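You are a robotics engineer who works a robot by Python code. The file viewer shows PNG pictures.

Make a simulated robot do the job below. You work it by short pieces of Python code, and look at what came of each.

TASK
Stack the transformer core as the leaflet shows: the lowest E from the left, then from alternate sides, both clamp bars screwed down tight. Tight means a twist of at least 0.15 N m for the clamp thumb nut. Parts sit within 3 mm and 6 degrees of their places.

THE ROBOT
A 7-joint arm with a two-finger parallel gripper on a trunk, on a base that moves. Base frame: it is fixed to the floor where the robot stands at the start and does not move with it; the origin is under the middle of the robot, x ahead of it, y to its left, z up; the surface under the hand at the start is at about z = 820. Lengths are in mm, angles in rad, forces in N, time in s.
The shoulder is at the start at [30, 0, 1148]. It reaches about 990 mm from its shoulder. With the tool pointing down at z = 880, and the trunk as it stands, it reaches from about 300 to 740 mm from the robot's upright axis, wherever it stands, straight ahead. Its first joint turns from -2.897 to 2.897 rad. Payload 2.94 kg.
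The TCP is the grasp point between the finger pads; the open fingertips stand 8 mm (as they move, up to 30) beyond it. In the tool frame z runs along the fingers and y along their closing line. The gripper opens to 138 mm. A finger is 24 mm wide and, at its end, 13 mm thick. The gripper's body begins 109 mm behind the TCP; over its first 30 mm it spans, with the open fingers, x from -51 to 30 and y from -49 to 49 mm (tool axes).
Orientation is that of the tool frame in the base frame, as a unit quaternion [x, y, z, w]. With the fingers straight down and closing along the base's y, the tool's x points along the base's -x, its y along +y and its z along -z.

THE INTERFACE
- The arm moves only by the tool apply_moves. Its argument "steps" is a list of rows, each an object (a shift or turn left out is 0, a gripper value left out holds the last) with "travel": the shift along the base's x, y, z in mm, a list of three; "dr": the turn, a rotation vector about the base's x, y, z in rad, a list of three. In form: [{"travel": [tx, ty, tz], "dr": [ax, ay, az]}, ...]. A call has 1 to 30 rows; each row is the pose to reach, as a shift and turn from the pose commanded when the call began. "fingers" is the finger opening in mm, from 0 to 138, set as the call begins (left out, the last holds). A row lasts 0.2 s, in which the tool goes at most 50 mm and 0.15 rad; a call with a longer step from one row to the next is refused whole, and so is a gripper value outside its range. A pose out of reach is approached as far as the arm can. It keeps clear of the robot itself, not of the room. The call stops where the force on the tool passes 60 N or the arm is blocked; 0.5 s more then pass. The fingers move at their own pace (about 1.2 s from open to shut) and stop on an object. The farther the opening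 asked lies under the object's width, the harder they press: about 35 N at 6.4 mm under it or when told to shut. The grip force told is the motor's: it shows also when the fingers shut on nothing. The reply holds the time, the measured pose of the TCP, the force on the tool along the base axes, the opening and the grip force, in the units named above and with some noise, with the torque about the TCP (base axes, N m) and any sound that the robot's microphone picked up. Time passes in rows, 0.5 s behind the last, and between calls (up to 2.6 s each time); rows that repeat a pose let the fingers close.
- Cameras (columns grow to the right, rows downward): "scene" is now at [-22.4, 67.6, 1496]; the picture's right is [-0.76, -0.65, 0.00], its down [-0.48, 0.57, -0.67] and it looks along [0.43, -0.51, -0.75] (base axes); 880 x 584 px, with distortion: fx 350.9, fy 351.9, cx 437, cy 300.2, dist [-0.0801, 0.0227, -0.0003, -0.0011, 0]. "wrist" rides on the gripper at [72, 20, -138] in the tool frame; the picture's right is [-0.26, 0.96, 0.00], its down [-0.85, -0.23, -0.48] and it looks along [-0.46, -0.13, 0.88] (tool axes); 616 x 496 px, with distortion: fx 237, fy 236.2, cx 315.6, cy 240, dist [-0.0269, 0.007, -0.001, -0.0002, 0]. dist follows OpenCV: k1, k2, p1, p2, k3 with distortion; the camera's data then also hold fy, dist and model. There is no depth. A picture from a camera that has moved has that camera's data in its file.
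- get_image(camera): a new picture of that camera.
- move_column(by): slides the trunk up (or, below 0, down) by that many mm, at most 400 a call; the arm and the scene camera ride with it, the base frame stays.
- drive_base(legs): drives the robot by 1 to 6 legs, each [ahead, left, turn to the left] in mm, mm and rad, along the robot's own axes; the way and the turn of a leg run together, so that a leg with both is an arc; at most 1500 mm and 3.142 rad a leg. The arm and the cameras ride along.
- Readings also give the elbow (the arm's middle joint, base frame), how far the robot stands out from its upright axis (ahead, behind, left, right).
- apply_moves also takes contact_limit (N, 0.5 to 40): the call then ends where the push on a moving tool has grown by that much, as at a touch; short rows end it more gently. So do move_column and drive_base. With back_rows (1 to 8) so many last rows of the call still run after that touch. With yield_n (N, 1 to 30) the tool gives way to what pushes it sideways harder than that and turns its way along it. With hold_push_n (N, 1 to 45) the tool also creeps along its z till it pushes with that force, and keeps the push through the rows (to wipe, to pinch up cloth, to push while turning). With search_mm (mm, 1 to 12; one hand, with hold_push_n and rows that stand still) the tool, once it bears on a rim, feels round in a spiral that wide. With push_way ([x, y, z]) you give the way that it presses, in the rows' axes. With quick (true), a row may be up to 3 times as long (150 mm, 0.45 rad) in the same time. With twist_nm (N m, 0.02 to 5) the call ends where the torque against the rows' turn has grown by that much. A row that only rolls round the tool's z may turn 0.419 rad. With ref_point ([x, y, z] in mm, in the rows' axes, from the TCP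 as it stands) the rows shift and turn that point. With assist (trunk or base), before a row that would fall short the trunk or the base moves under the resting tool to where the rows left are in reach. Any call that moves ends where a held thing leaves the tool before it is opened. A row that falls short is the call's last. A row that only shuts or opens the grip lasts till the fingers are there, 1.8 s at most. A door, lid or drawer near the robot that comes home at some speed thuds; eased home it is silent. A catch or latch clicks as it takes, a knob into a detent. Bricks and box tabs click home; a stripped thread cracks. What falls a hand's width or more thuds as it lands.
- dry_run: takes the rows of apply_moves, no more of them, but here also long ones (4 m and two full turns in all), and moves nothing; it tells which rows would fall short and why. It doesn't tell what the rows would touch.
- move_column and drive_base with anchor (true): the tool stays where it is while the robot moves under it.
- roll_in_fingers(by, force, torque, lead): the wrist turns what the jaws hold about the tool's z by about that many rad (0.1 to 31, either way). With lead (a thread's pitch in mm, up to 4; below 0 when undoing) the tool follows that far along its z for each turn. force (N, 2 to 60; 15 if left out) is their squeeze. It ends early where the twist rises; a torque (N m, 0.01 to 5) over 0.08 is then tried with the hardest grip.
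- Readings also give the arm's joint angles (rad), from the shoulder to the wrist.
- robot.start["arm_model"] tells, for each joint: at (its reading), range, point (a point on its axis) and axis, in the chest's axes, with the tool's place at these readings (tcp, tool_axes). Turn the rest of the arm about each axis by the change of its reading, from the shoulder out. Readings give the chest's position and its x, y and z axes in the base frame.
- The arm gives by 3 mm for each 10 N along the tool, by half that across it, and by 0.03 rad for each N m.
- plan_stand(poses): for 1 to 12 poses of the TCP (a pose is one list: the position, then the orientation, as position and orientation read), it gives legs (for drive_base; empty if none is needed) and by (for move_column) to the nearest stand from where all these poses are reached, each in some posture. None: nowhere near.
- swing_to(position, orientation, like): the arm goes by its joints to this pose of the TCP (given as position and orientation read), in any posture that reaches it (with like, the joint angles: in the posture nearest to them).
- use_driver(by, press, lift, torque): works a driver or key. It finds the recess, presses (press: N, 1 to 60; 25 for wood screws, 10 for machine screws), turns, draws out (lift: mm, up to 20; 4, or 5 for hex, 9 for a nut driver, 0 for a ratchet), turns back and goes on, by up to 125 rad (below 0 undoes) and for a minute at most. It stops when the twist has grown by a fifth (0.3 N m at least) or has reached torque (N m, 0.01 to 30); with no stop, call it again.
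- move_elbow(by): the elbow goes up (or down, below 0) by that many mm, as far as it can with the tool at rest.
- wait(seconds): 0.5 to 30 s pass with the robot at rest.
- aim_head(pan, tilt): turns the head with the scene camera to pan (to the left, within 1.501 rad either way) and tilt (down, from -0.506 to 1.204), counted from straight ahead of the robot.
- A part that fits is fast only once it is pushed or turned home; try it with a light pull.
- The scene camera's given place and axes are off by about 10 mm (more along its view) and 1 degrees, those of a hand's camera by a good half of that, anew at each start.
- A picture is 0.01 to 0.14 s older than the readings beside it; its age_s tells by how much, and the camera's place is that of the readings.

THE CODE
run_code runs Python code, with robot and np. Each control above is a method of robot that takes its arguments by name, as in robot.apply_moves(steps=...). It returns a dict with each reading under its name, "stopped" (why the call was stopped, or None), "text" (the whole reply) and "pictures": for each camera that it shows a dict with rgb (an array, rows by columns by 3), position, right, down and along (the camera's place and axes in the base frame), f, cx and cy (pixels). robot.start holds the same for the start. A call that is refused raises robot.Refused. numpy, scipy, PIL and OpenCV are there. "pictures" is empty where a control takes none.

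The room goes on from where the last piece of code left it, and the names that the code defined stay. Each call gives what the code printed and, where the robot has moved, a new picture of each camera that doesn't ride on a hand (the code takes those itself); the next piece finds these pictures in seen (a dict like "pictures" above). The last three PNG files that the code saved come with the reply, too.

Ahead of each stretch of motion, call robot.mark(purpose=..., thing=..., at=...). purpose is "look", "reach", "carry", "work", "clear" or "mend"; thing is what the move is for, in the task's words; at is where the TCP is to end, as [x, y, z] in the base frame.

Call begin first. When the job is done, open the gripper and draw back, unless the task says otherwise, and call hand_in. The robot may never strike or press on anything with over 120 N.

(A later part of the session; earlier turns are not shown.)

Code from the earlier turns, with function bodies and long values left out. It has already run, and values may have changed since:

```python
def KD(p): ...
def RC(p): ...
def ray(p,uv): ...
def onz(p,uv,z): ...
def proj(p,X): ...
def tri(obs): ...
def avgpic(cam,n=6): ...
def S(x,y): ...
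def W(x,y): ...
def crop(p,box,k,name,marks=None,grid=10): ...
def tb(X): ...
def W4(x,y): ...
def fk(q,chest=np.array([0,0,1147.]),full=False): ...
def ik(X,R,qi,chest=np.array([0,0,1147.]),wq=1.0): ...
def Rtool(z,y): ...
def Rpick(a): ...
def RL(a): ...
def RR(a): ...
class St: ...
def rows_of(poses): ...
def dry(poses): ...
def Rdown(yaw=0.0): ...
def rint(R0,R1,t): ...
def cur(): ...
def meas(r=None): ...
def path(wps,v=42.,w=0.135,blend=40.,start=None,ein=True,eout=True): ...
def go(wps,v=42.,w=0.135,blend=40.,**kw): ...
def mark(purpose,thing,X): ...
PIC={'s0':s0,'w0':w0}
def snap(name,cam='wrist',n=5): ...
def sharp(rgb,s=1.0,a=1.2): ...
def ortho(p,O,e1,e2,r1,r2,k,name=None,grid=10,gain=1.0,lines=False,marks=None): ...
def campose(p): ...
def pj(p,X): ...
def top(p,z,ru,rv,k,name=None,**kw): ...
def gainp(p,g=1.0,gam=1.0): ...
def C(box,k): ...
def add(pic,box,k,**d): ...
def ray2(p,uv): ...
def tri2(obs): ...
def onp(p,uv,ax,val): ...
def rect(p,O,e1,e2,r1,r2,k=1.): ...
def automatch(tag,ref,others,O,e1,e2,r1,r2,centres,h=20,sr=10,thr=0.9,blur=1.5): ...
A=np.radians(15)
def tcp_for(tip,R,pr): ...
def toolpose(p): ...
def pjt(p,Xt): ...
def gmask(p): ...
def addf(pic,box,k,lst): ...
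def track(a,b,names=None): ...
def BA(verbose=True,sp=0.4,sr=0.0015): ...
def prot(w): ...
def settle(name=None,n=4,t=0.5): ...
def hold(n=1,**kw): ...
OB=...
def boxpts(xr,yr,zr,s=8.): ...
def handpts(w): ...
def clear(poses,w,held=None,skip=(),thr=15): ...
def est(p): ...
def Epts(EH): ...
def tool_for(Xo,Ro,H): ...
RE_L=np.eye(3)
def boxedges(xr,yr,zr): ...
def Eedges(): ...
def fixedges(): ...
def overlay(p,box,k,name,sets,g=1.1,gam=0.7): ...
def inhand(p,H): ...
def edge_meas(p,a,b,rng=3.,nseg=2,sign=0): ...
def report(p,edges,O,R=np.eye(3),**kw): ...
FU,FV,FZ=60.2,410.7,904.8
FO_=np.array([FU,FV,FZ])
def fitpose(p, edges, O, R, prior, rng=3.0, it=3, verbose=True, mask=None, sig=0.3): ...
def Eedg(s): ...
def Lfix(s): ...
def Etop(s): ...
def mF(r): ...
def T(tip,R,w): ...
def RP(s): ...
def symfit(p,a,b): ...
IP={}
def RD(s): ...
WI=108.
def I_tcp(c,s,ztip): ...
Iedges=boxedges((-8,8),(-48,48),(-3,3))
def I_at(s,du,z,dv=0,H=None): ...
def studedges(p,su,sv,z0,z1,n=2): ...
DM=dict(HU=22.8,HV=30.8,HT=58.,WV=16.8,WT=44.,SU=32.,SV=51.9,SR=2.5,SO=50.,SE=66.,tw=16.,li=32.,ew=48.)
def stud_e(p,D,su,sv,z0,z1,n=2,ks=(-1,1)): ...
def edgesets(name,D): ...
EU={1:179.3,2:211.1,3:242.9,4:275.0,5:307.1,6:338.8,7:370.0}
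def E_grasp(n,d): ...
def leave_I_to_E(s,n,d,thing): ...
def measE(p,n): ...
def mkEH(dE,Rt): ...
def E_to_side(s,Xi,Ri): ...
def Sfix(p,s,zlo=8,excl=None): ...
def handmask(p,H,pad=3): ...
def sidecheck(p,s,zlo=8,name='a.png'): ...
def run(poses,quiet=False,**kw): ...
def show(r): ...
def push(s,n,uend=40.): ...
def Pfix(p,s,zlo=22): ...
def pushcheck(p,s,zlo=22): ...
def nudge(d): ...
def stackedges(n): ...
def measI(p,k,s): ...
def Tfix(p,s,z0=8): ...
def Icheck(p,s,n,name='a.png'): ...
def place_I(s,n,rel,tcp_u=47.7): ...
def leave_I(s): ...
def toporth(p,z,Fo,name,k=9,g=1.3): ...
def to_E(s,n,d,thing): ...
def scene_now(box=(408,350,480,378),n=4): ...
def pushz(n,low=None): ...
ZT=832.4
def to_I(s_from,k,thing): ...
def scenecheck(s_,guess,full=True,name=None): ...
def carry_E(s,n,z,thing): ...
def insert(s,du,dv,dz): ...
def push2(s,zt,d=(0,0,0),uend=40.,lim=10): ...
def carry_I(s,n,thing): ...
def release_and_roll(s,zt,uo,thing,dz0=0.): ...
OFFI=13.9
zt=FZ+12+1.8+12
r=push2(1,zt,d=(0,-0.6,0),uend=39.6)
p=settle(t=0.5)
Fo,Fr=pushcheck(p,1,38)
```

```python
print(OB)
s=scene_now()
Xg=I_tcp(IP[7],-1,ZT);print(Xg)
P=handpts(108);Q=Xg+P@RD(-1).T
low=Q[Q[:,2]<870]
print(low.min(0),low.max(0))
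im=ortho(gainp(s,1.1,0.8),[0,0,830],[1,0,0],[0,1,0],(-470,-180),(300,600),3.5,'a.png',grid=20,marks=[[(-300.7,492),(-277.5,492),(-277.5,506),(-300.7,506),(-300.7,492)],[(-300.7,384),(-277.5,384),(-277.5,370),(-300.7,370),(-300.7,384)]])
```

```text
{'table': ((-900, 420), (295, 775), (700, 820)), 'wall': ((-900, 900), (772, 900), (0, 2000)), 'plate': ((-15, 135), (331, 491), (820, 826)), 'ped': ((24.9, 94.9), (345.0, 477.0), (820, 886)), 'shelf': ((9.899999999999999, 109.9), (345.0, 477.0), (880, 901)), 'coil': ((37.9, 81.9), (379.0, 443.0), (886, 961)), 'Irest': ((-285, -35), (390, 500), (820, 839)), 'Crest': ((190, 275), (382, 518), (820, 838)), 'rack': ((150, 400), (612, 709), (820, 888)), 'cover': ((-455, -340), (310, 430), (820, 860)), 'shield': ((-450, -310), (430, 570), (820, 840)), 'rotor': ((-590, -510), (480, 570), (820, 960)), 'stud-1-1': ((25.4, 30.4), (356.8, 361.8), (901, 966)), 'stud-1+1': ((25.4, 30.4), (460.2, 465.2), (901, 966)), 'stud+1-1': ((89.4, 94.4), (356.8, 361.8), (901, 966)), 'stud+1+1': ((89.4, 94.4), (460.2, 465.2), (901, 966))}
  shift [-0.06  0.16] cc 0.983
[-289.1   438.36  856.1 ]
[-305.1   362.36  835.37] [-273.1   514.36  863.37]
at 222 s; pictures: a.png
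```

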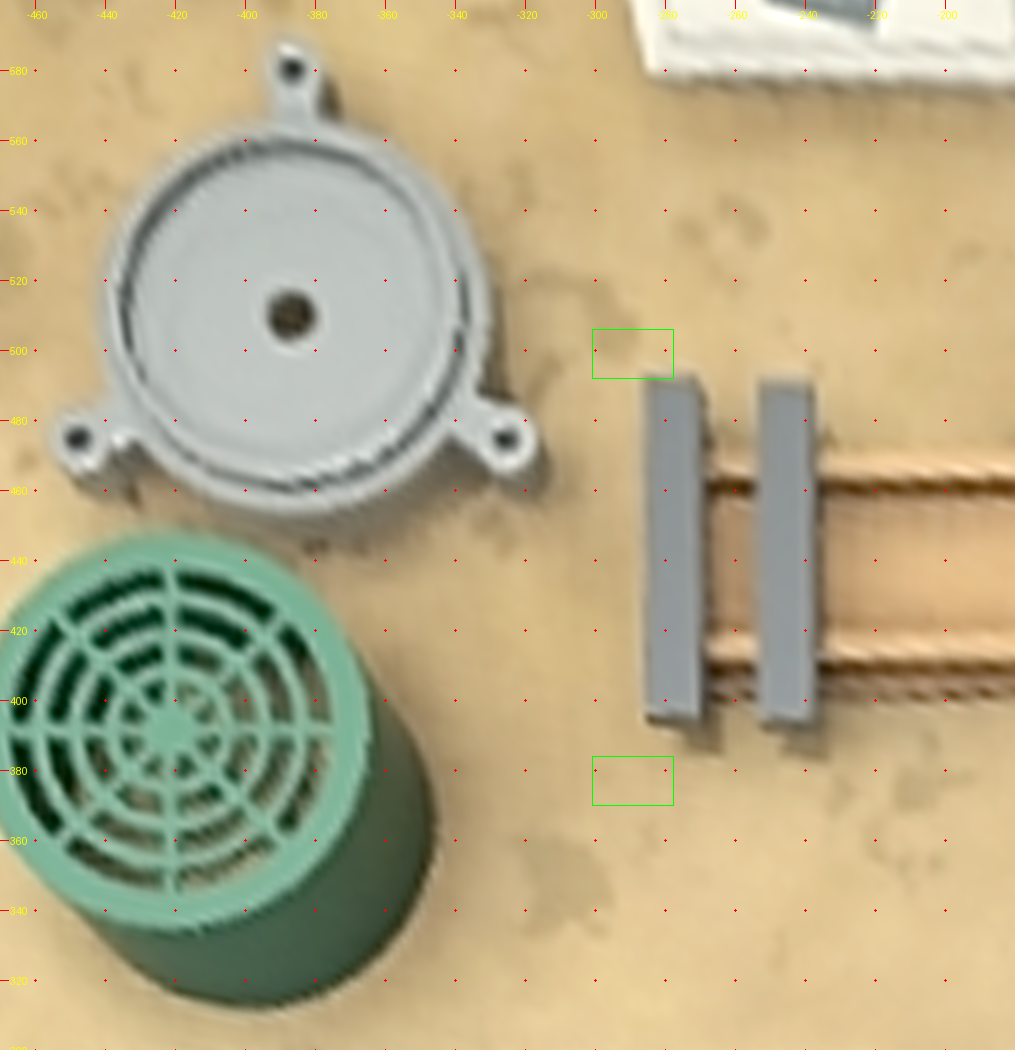

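```python
r=to_I(1,7,'I bar of layer 6');print(r['stopped'])
p=settle();h=measI(p,7,-1)
Xt,Rt=toolpose(p)
overlay(p,(190,150,450,380),4,'a.png',[(Xt+Rt@h+Iedges,(0,255,0))])
```

```text
clear: {} 23 rows
t 228.0 X [-289.48  437.89  855.8 ] dX [-0.37 -0.47 -0.3 ] dR [0.003, 0.001, -0.001] F [-0.98 -0.86 -0.2 ] T [-0.03  0.02 -0.02] open 107.8 grip 0.1 
None
None tool [-289.17  437.56  856.72] tool-cmd [-0.07 -0.8   0.62] rot mrad [ 1.22  0.81 -0.99] read-cmd [-0.45 -0.53  0.  ] F [ 0.04  0.28 -0.6 ] T [ 0.01 -0.03 -0.02] open 107.8 grip 0.1
  d [-1.22  0.26 -0.04] mrad [ 0.02 -0.06  1.53] sd [0.21 0.16 0.35] [1.99 1.99 4.  ] rms 0.08
  in hand [-12.7    0.25  21.33] yaw mrad 2.51740018962814
at 229 s; pictures: scene, a.png
```

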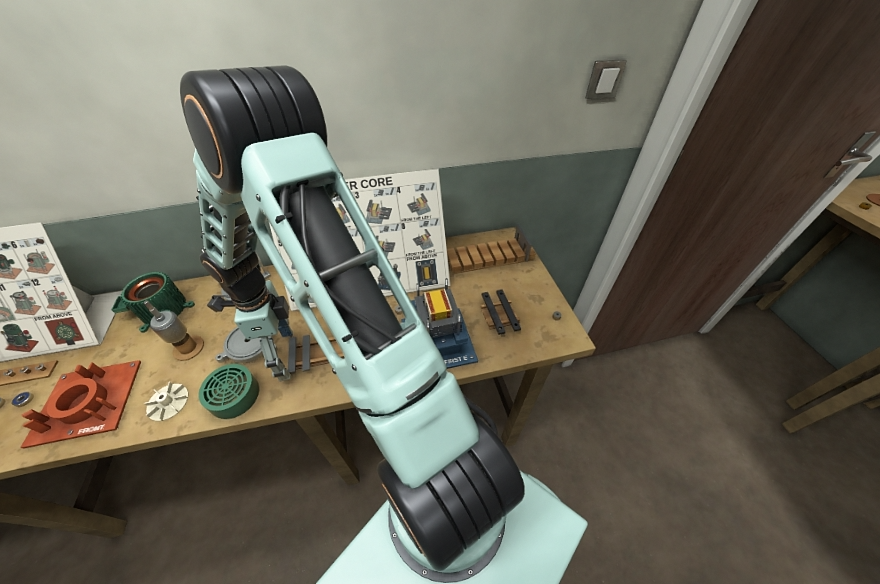

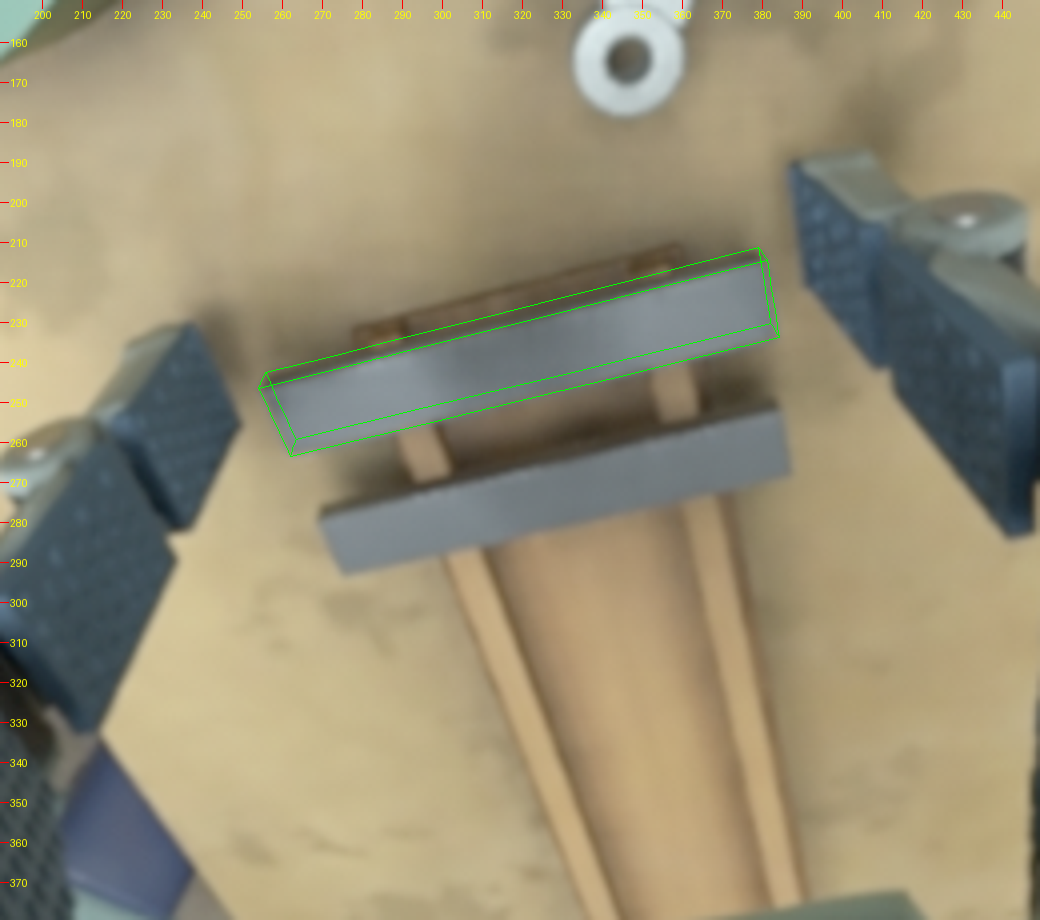

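```python
h6=measI(p,6,-1);X6=Xt+Rt@h6-(Xt-p['cmd'][0]);print('bar6 (cmd frame)',X6, 'abs',Xt+Rt@h6)
IH=np.array([h[0],0,h[2]])
r=carry_I(-1,6,'I bar of layer 6');print(r['stopped'])
p=settle(t=0.8);rel=Icheck(p,-1,6)
```

```text
d [-1.33  0.68 -0.17] mrad [ 0.08 -0.27  1.21] sd [0.33 0.2  0.41] [1.99 2.02 5.41] rms 0.16
  in hand [-44.64  -0.91  21.43] yaw mrad 2.1960146537009333
bar6 (cmd frame) [-244.48  437.43  834.63] abs [-244.54  436.64  835.25]
t 229.7 X [-289.5   437.75  856.3 ] dX [-0.39 -0.61  0.2 ] dR [0.004, 0.0, -0.001] F [-0.19 -0.26  0.08] T [ 0.03 -0.   -0.01] open 96.0 grip 34.5 
clear: {'Irest': (12.3, 0, 'held'), 'stud-1-1': (3.3, 11, 'held'), 'stud-1+1': (3.5, 11, 'held')} 12 rows
t 232.7 X [  2.17 411.23 964.1 ] dX [ 0.66  0.53 -1.03] dR [0.003, 0.001, -0.001] F [-0.26 -0.32 -0.4 ] T [0.02 0.03 0.01] open 96.0 grip 33.6 
None
None tool [  2.31 410.08 963.4 ] tool-cmd [ 0.8  -0.62 -1.73] rot mrad [ 1.28 -0.31 -0.29] read-cmd [ 0.52  0.55 -1.03] F [-0.4  0.2 -0.6] T [-0.01  0.   -0.01] open 96.0 grip 34.3
  d [0.21 0.44 0.82] mrad [ 0.12 -0.52  5.05] sd [0.25 0.15 0.3 ] [1.96 1.96 2.87] rms 0.22
  d [-0.11 -0.23 -0.16] mrad [ 0.1  -0.26  6.71] sd [0.22 0.39 0.34] [2.   2.02 5.  ] rms 0.33
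  I rel [-46.3   -0.41  38.05] [ 1.26 -0.06  1.36] by cmd [-46.   0.  39.]
at 234 s; pictures: scene, a.png
```

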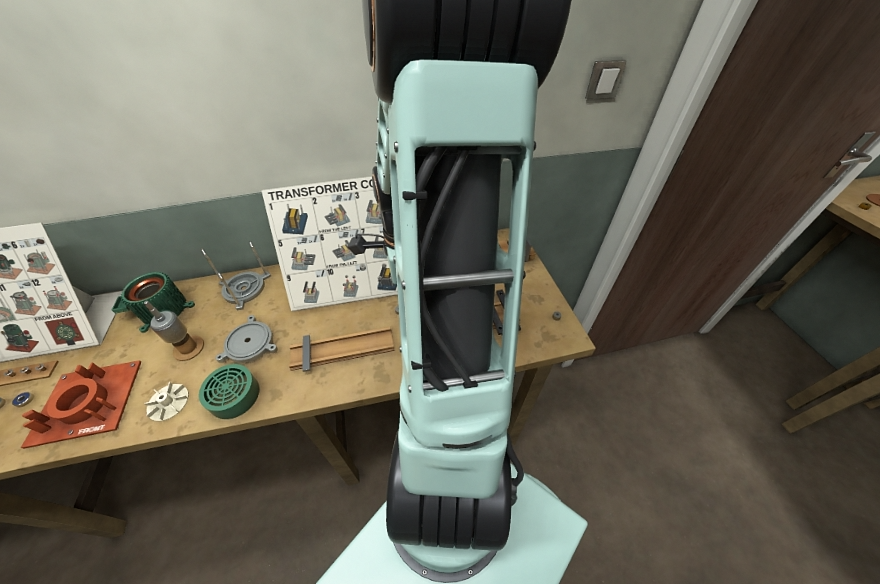

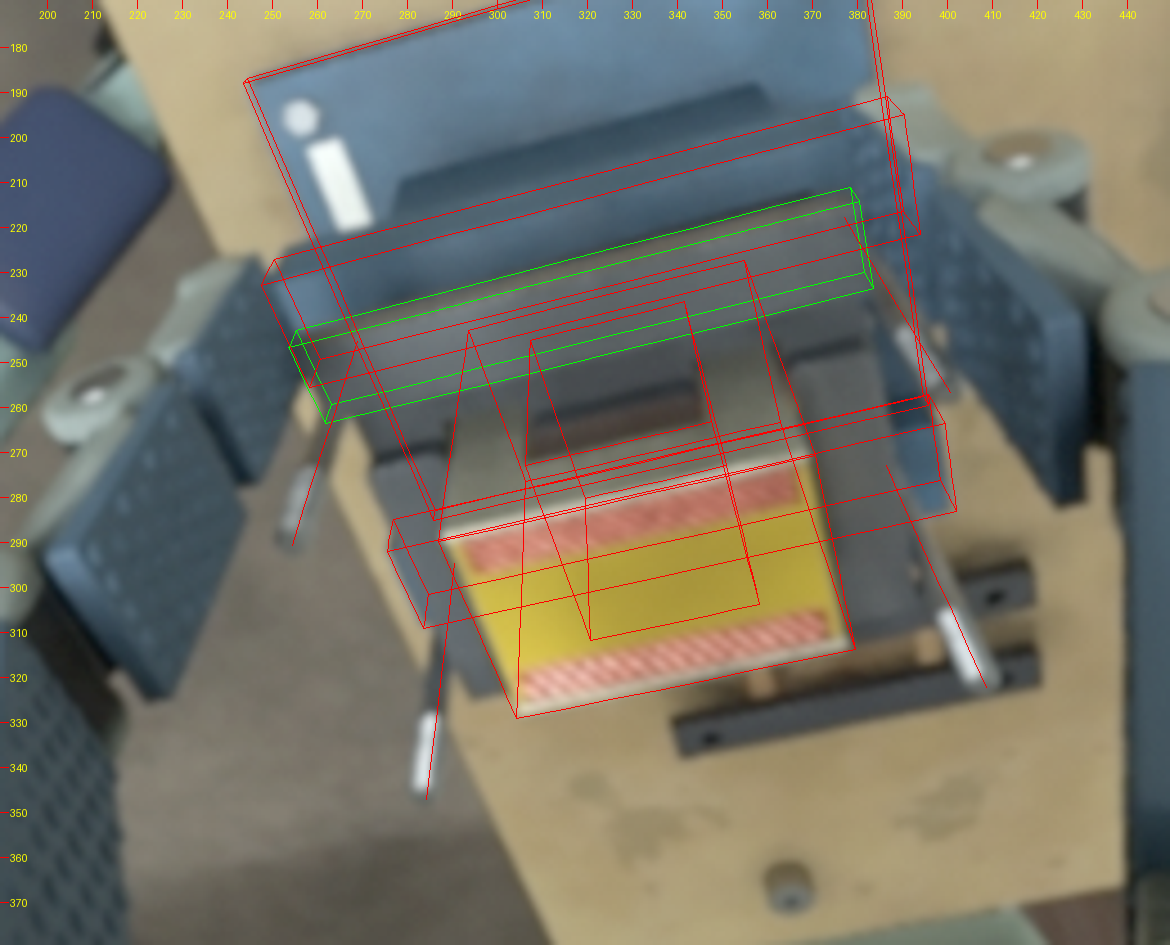

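```python
r=place_I(-1,6,np.array([rel[0],rel[1]*0.65,rel[2]]),47.6);print(r['stopped'])
p=settle(t=0.6);rel=Icheck(p,-1,6)
```

```text
t 235.1 X [ 13.75 410.83 959.9 ] dX [ 0.85 -0.14 -0.28] dR [0.003, 0.001, -0.002] F [ 0.8 -0.4 -0.9] T [-0.03 -0.02 -0.03] open 96.0 grip 34.2 
None
None tool [ 12.55 411.15 959.35] tool-cmd [-0.35  0.19 -0.83] rot mrad [ 2.74 -1.38 -2.22] read-cmd [ 0.71 -0.12 -0.28] F [ 0.84  0.38 -0.8 ] T [-0.02  0.03  0.  ] open 96.0 grip 33.6
  d [ 0.7  -0.48  1.03] mrad [ 0.31 -0.5   6.07] sd [0.24 0.15 0.29] [1.99 1.97 2.69] rms 0.22
  d [ 0.04 -0.07 -0.12] mrad [ 0.07 -0.34  5.87] sd [0.21 0.37 0.32] [1.99 2.04 4.83] rms 0.35
  I rel [-35.2    0.93  32.94] [ 2.5  -1.21 -2.42] by cmd [-34.6    0.27  34.05]
at 236 s; pictures: scene, a.png
```

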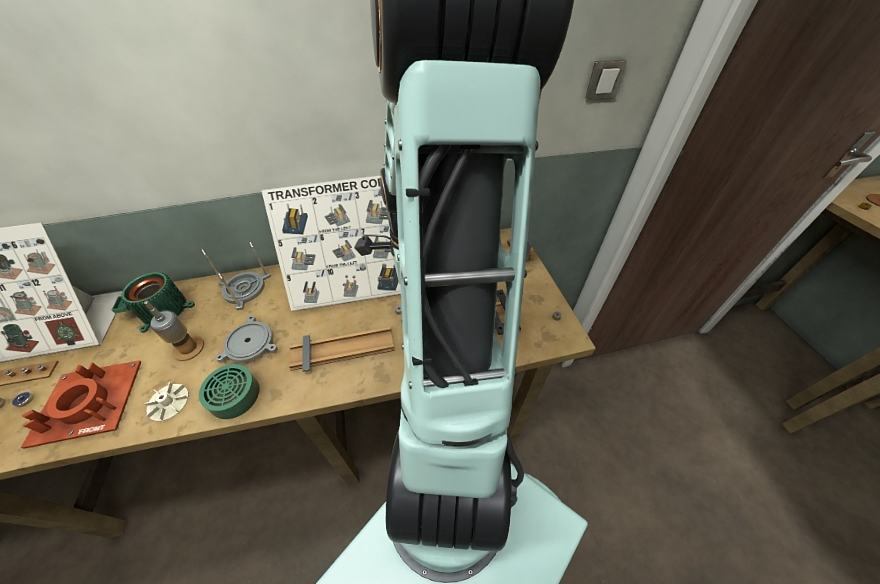

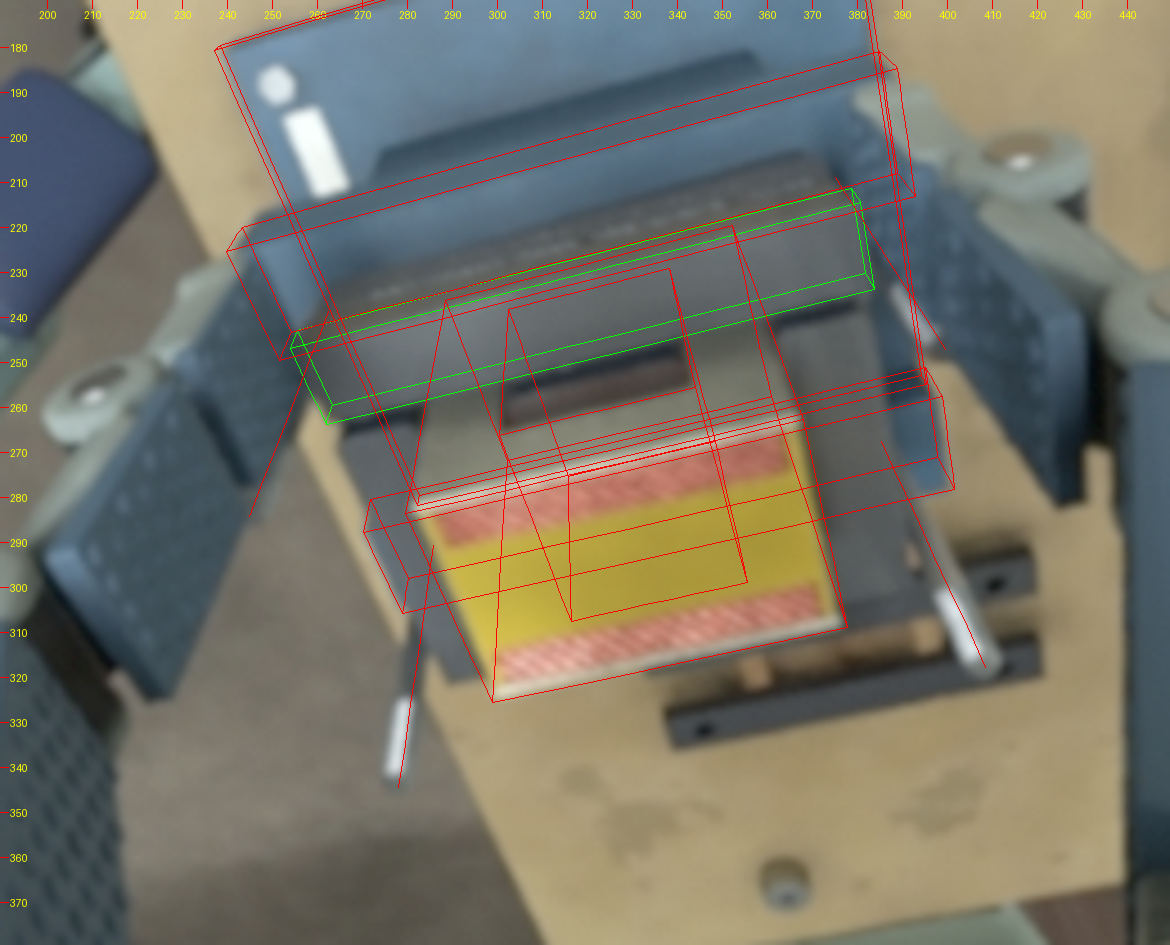

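```python
r=leave_I(-1)
EU[7]=371.0
r=to_E(-1,7,11,'E of layer 7');print(r['stopped'])
p=settle();dE,Rt=measE(p,7);EH=mkEH(dE,Rt);depth=abs((Rpick(A)@(np.array([0,0,prot(6)])-EH[0]))[2]);print('depth',depth)
crop(gainp(p,1.1,0.7),(100,20,560,400),2.2,'a.png')
```

```text
t 237.8 X [  -3.44  412.01 1013.  ] dX [-0.34  1.05  0.56] dR [0.004, -0.002, -0.002] F [ 0.26 -0.18 -0.6 ] T [ 0.   -0.04  0.01] open 105.1 grip 0.1 
clear: {} 4 rows
clear: {'rack': (6.6, 17, 'hand')} 18 rows
t 242.3 X [372.35 651.47 905.8 ] dX [ 1.35 -1.74  1.34] dR [0.001, -0.001, -0.002] F [-0.56  0.08 -0.1 ] T [-0.   -0.01 -0.01] open 16.7 grip 0.1 
None
None tool [370.77 652.15 903.99] tool-cmd [-0.23 -1.06 -0.46] rot mrad [-0.74 -1.71 -1.18] read-cmd [ 1.41 -1.82  0.94] F [ 0.46 -0.28 -0.5 ] T [ 0.   -0.02 -0.01] open 16.7 grip 0.1
  d [ 0.4  -0.13 -0.17] mrad [ 0.   -0.47  2.15] sd [0.22 0.55 1.09] [2.   6.21 3.75] rms 0.10
  E-tool [  0.63   8.02 -15.16]
depth 11.300459578974088
at 243 s; pictures: scene, a.png
```

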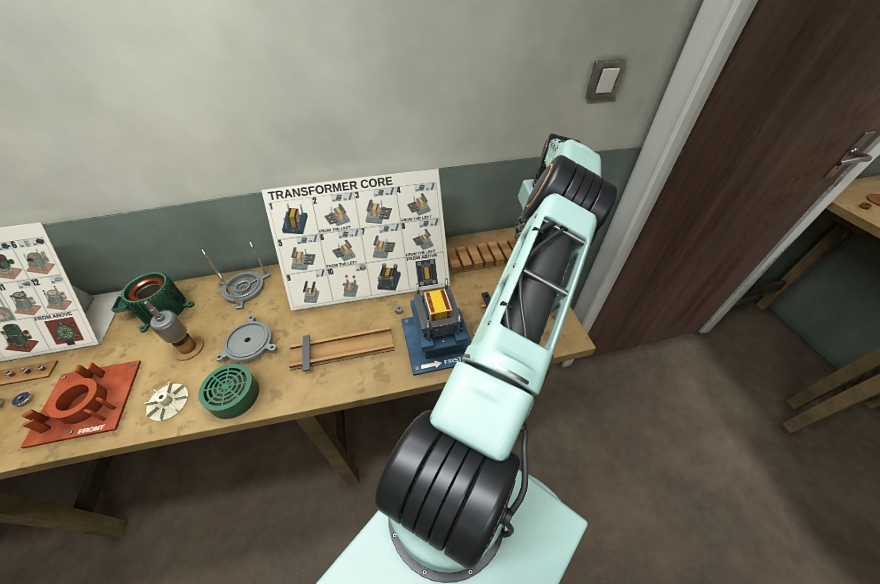

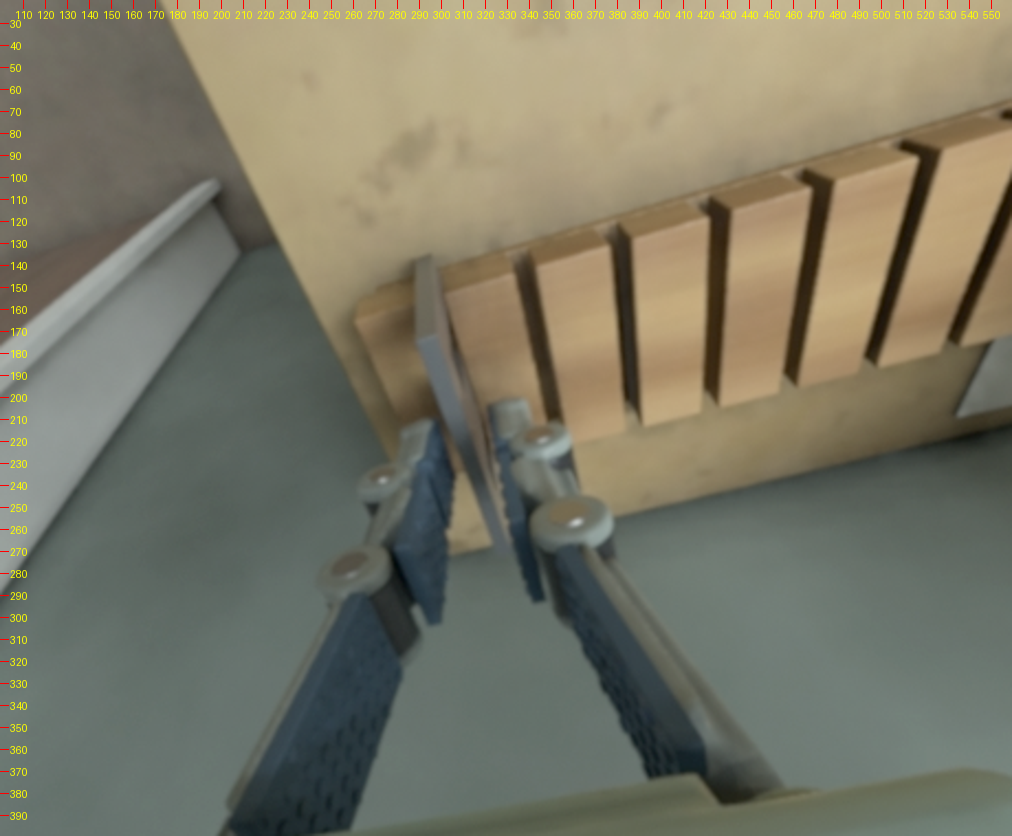

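```python
r=carry_E(-1,7,42.0,'E of layer 7');print(r['stopped'])
p=settle(t=0.8);sidecheck(p,-1,38);scenecheck(-1,[-104,0,42])
```

```text
t 243.6 X [372.41 651.39 905.4 ] dX [ 1.41 -1.82  0.94] dR [0.001, -0.001, -0.002] F [-0.3   0.09 -0.23] T [ 0.02  0.01 -0.03] open 6.0 grip 33.8 
clear: {'rack': (0.0, 0, 'held'), 'stud-1-1': (5.3, 21, 'held'), 'stud-1+1': (5.4, 21, 'held')} 22 rows
t 249.1 X [-58.05 402.36 945.9 ] dX [ 0.91 -0.31 -0.9 ] dR [-0.001, 0.003, -0.002] F [ 0.96 -0.78 -1.7 ] T [-0.    0.1  -0.02] open 6.0 grip 34.1 
[-0.051, 1.089, 0.087, 1.869, -1.108, 1.721, 1.442] [362.7, 20.0, 1285.0]
None
None tool [-56.49 401.31 945.99] tool-cmd [ 2.46 -1.36 -0.81] rot mrad [-2.67  3.72 -1.35] read-cmd [ 0.59 -1.05 -1.7 ] F [ 0.4 -0.2 -2.4] T [-0.    0.09  0.01] open 6.0 grip 34.3
  d [-0.   -0.   -0.22] mrad [-0.13 -0.02  0.02] sd [0.6  1.5  0.23] [1.99 2.   2.  ] rms 0.14
  d [-0.05 -0.02 -0.03] mrad [ 1.9   3.02 -1.97] sd [0.3  0.22 0.2 ] [4.45 3.78 3.82] rms 0.50
E origin rel [-104.03   -0.05   42.12] tip [-40.03  -0.26  41.69]  unfitted [-103.98   -0.02   42.15] [-39.99  -0.11  41.91]
  shift [-0.08  0.16] cc 0.967
  d [-0.16  0.   -0.  ] mrad [0.6  0.41 1.07] sd [0.28 1.35 0.1 ] [3.09 3.04 7.25] rms 0.61
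  scene E rel [-104.16    0.     42.  ]
at 250 s; pictures: scene, a.png
```

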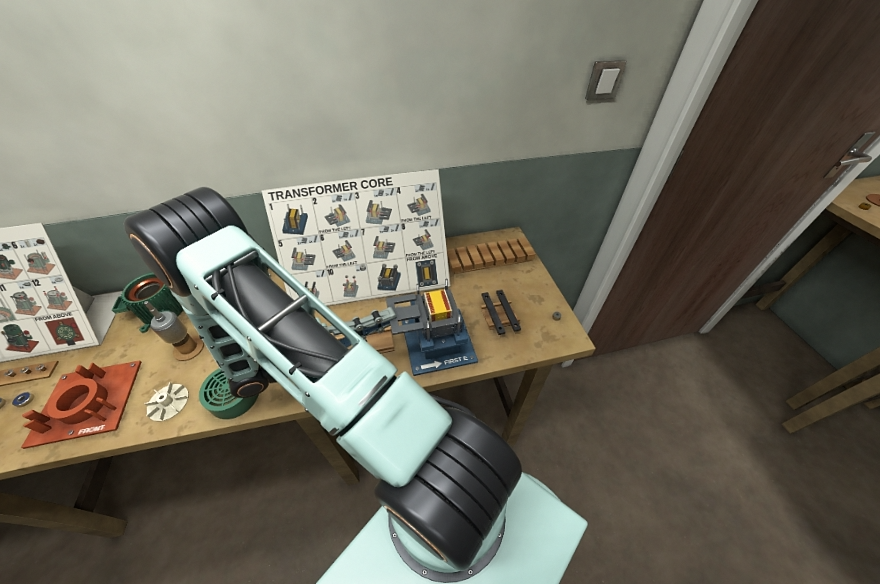

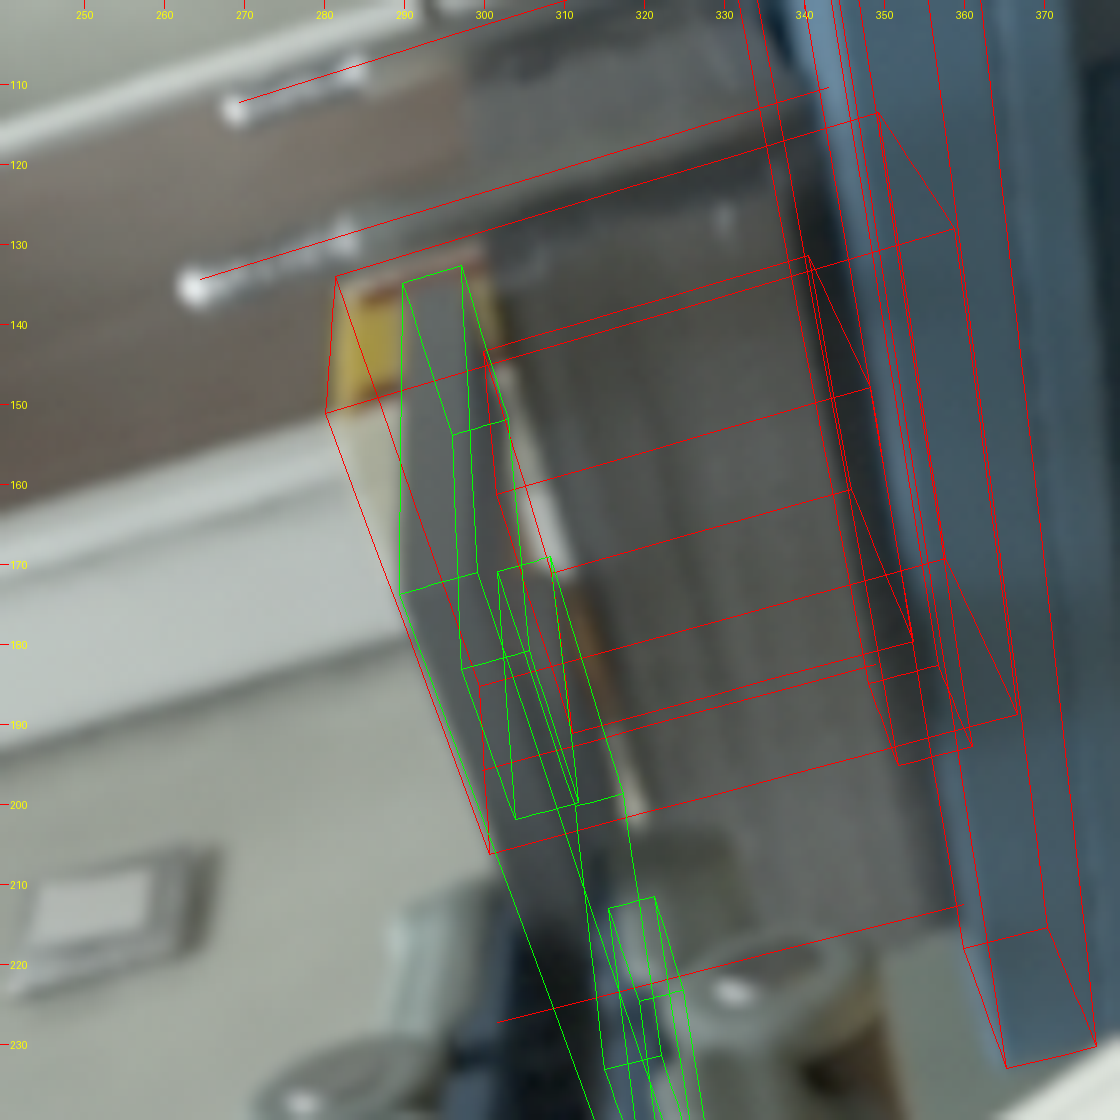

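```python
print(DM)
D=DM;HU,HV,HT,WV,WT,SO=[D[k] for k in ['HU','HV','HT','WV','WT','SO']];s_=-1
V=lambda nm,u,v,z0,z1,n=2:(nm,(u,v,z0),(u,v,z1),{'n':n})
ed=[V('flN',HU*s_,-HV,52,57,1),('flTop',(HU*s_,-28,HT),(HU*s_,28,HT),{'n':3}),('shelfOut',(SO*s_,-60,0),(SO*s_,-20,0))]+stud_e(p,D,-1,-1,40,46)+stud_e(p,D,-1,-1,48,61)+stud_e(p,D,1,-1,48,61)+stud_e(p,D,1,-1,38,46)
Fo,Fr=fitpose(p,ed,FO_+(toolpose(p)[0]-p['cmd'][0]),np.eye(3),[.8,1.5,1.5,.002,.002,.002],verbose=2,mask=handmask(p,EH),rng=2)
Xe,Re=inhand(p,EH);print(Fr.T@(Xe-Fo),Fr.T@(Xe+Re@[64,0,0]-Fo))
L=[]
for su in (-1,1):
  for dv in(-2.6,2.6): L.append((Fo+Fr@[32*su,-51.7+dv,0],Fo+Fr@[32*su,-51.7+dv,64]))
overlay(p,(240,90,380,230),8,'a.png',[(Fo+(fixedges()-FO_)@Fr.T,(255,0,0)),(Xe+Eedges()@Re.T,(0,255,0)),(L,(0,255,255))],g=1.4)
```

```text
{'HU': np.float64(21.87535711463242), 'HV': np.float64(30.804954313092296), 'HT': np.float64(58.84838322238086), 'WV': np.float64(16.26264758704118), 'WT': np.float64(44.17149089949945), 'SU': np.float64(31.843681971093172), 'SV': np.float64(51.614141728965755), 'SR': np.float64(2.6579605091722827), 'SO': np.float64(49.093301437200196), 'SE': np.float64(65.30862724254594), 'tw': 16.0, 'li': 32.0, 'ew': 48.0}
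  d [ 0.17 -0.7  -0.28] mrad [-0.62 -0.13  6.99] sd [0.82 0.27 0.24] [2.11 2.   3.78] rms 0.70
   [('flN', 1.62), ('shelfOut', -0.12), ('shelfOut', 0.14), ('st-1-1-1', -0.37), ('st-1-1-1', -0.38), ('st-1-1+1', -0.48), ('st-1-1+1', -0.75), ('st-1-1-1', 0.15), ('st-1-1-1', 0.22), ('st-1-1+1', -0.66), ('st-1-1+1', 1.66), ('st+1-1-1', -0.3), ('st+1-1-1', -0.34), ('st+1-1+1', 0.25), ('st+1-1+1', 0.57), ('st+1-1+1', 0.21), ('st+1-1+1', 0.83)]
[-104.15    1.38   42.22] [-40.15   0.84  41.97]
at 250 s; pictures: a.png
```

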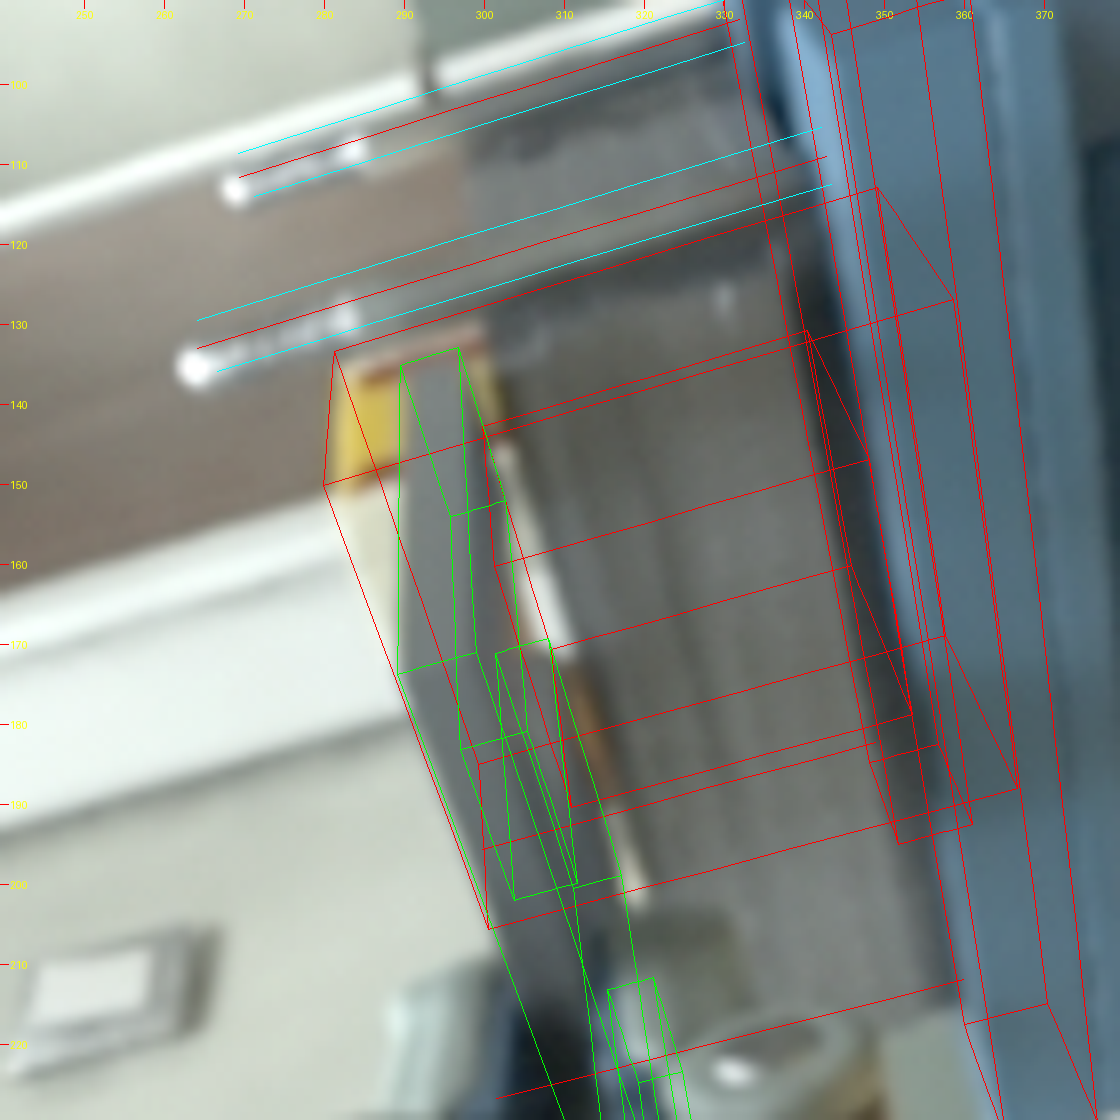

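```python
print(list(PIC.keys()))
Xt,Rt=toolpose(p);off=Xt-p['cmd'][0]
for z0,z1 in[(51,57),(52,56)]:
    for m in edge_meas(p,FO_+off+[-HU,-HV,z0],FO_+off+[-HU,-HV,z1],rng=3,nseg=1): 
        Q=onp(p,m['uv'],0,FO_[0]+off[0]-HU);print(m['g'],Q-FO_-off)
s=scene_now()
overlay(s,(375,280,480,345),11,'a.png',[(FO_+[-104,0,42]+Eedges()@RE_L.T,(0,255,0)),(fixedges(),(255,0,0))])
crop(gainp(s,1.1,0.7),(375,280,480,345),11,'b.png')
```

```text
['s0', 'w0', 'w1', 'w2', 'w3', 'w4', 'g1', 'l1', 'l2', 'sl2', 'l3', 'l4', 'l5', 'sl5', 'l6', 'l7', 'sl7', 'i1', 'i2', 'i3', 'i4', 'g2a', 'r1', 'r2', 'r3', 'r4', 'sr4', 'i5', 'i6', 'i7', 'i8', 'g3a', 'l8', 'l9', 'l10', 'l11', 'i9', 'i10', 'i11', 'i12', 'g4a', 'r5', 'r6', 'r7', 'r8', 'i13', 'i14', 'i15', 'i16', 'g5a', 'l12', 'l13', 'l14', 'l15', 'i17', 'i18', '_tmp']
39.49398266425146 [-21.88 -30.37  54.02]
43.68650216792339 [-21.88 -30.31  54.03]
  shift [-0.09  0.16] cc 0.967
at 250 s; pictures: a.png, b.png
```

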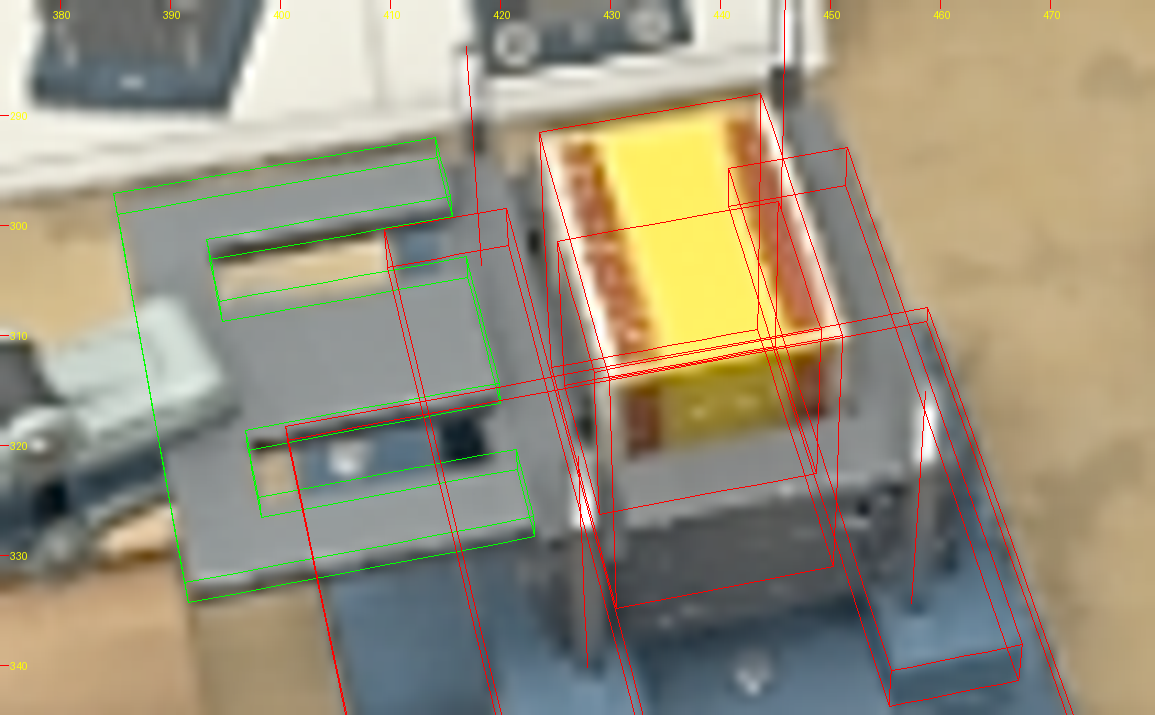

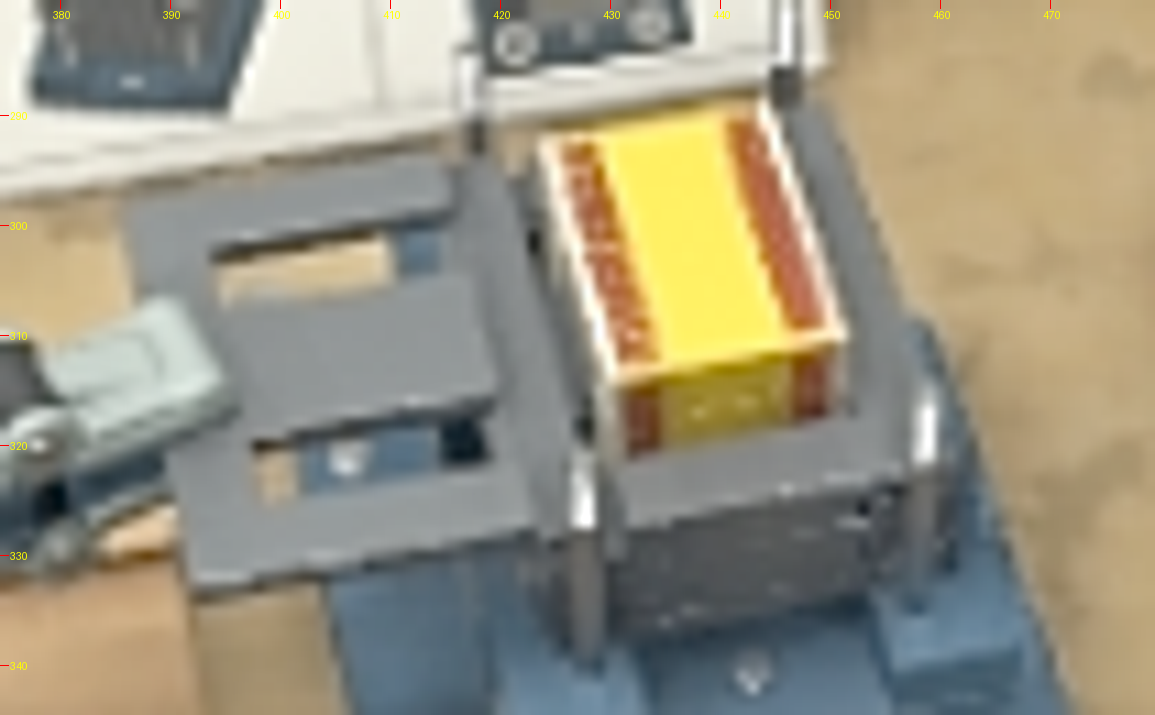

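```python
for nm in ['l8','l9','l12','l13','_tmp']:
    q=PIC[nm];Xt,Rt=toolpose(q)
    if 'cmd' not in q: continue
    ms=edge_meas(q,FO_+(Xt-q['cmd'][0])+[-HU,-HV,52],FO_+(Xt-q['cmd'][0])+[-HU,-HV,56.5],rng=3,nseg=1)
    Q=onp(q,ms[0]['uv'],0,FO_[0]+(Xt-q['cmd'][0])[0]-HU)
    ms2=edge_meas(q,FO_+(Xt-q['cmd'][0])+[-SO,-60,0],FO_+(Xt-q['cmd'][0])+[-SO,-20,0],rng=3,nseg=1)
    Q2=onp(q,ms2[0]['uv'],0,FO_[0]+(Xt-q['cmd'][0])[0]-SO)
    print(nm,'cmd',q['cmd'][0]-FO_,'tool rel flange v',Xt[1]-(Q[1]+HV),'tool z rel shelf',Xt[2]-Q2[2],'tool-cmd',Xt-q['cmd'][0],'F',q['F'],'T',q['T'])
print(EH[0],RE_L@EH[1].T@(-EH[0]))
```

```text
l8 cmd [-121.21   -7.76   26.  ] tool rel flange v -5.478163134513693 tool z rel shelf 25.92197592375635 tool-cmd [0.44 2.48 1.36] F [-0.76  0.18 -2.4 ] T [0.02 0.12 0.02]
l9 cmd [-81.01  -9.26  17.4 ] tool rel flange v -7.5501410708540675 tool z rel shelf 15.989534603196034 tool-cmd [ 0.34  1.44 -0.79] F [ 0.25  2.32 -1.8 ] T [-0.01  0.07  0.16]
l12 cmd [-118.63   -7.3    33.  ] tool rel flange v -6.450842098011378 tool z rel shelf 32.19286933699436 tool-cmd [ 0.07  0.37 -1.4 ] F [-0.32 -0.24 -3.5 ] T [-0.05  0.04  0.02]
l13 cmd [-74.13  -7.6   28.8 ] tool rel flange v -7.258915469778003 tool z rel shelf 28.7564195704482 tool-cmd [0.25 0.24 0.  ] F [ 0.46 -0.28 -1.9 ] T [-0.02  0.07  0.02]
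_tmp cmd [-119.16   -8.03   42.  ] tool rel flange v -8.525471116531037 tool z rel shelf 42.20138952299624 tool-cmd [ 2.46 -1.36 -0.81] F [ 0.4 -0.2 -2.4] T [-0.    0.09  0.01]
[-3.83  0.   16.72] [-15.16  -8.03   0.  ]
at 250 s; pictures: none, as the robot has not moved
```

```python
X0,R0=cur()
r=run([(X0+[a,0.7,b],R0) for a,b in [(2,-.5),(6,-1.3),(10,-2.0),(13,-2.3)]],contact_limit=6);print(r['stopped'])
p=settle(t=0.8)
def flchk(q,s=-1):
    Xt,Rt=toolpose(q);off=Xt-q['cmd'][0]
    ms=edge_meas(q,FO_+off+[s*HU,-HV,52],FO_+off+[s*HU,-HV,56.5],rng=3,nseg=1)
    Q=onp(q,ms[0]['uv'],0,FO_[0]+off[0]+s*HU)
    ms2=edge_meas(q,FO_+off+[s*SO,-60,0],FO_+off+[s*SO,-20,0],rng=3,nseg=1)
    Q2=onp(q,ms2[0]['uv'],0,FO_[0]+off[0]+s*SO)
    print('tool rel v',Xt[1]-(Q[1]+HV),'z',Xt[2]-Q2[2])
flchk(p)
crop(gainp(p,1.4,0.7),(240,90,380,230),8,'a.png')
```

```text
t 251.0 X [-45.58 402.12 943.4 ] dX [ 0.37 -1.25 -1.1 ] dR [-0.0, -0.006, -0.002] F [-0.42 -0.44  1.  ] T [-0.   -0.13 -0.02] open 6.0 grip 34.4 
None
None tool [-45.87 403.52 943.92] tool-cmd [ 0.09  0.16 -0.58] rot mrad [ 1.77 -4.67 -1.12] read-cmd [ 0.35 -1.39 -1.2 ] F [0.48 0.36 1.  ] T [ 0.04 -0.09  0.01] open 6.0 grip 34.3
tool rel v -7.097024033828518 z 39.470605504898344
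at 252 s; pictures: scene, a.png
```

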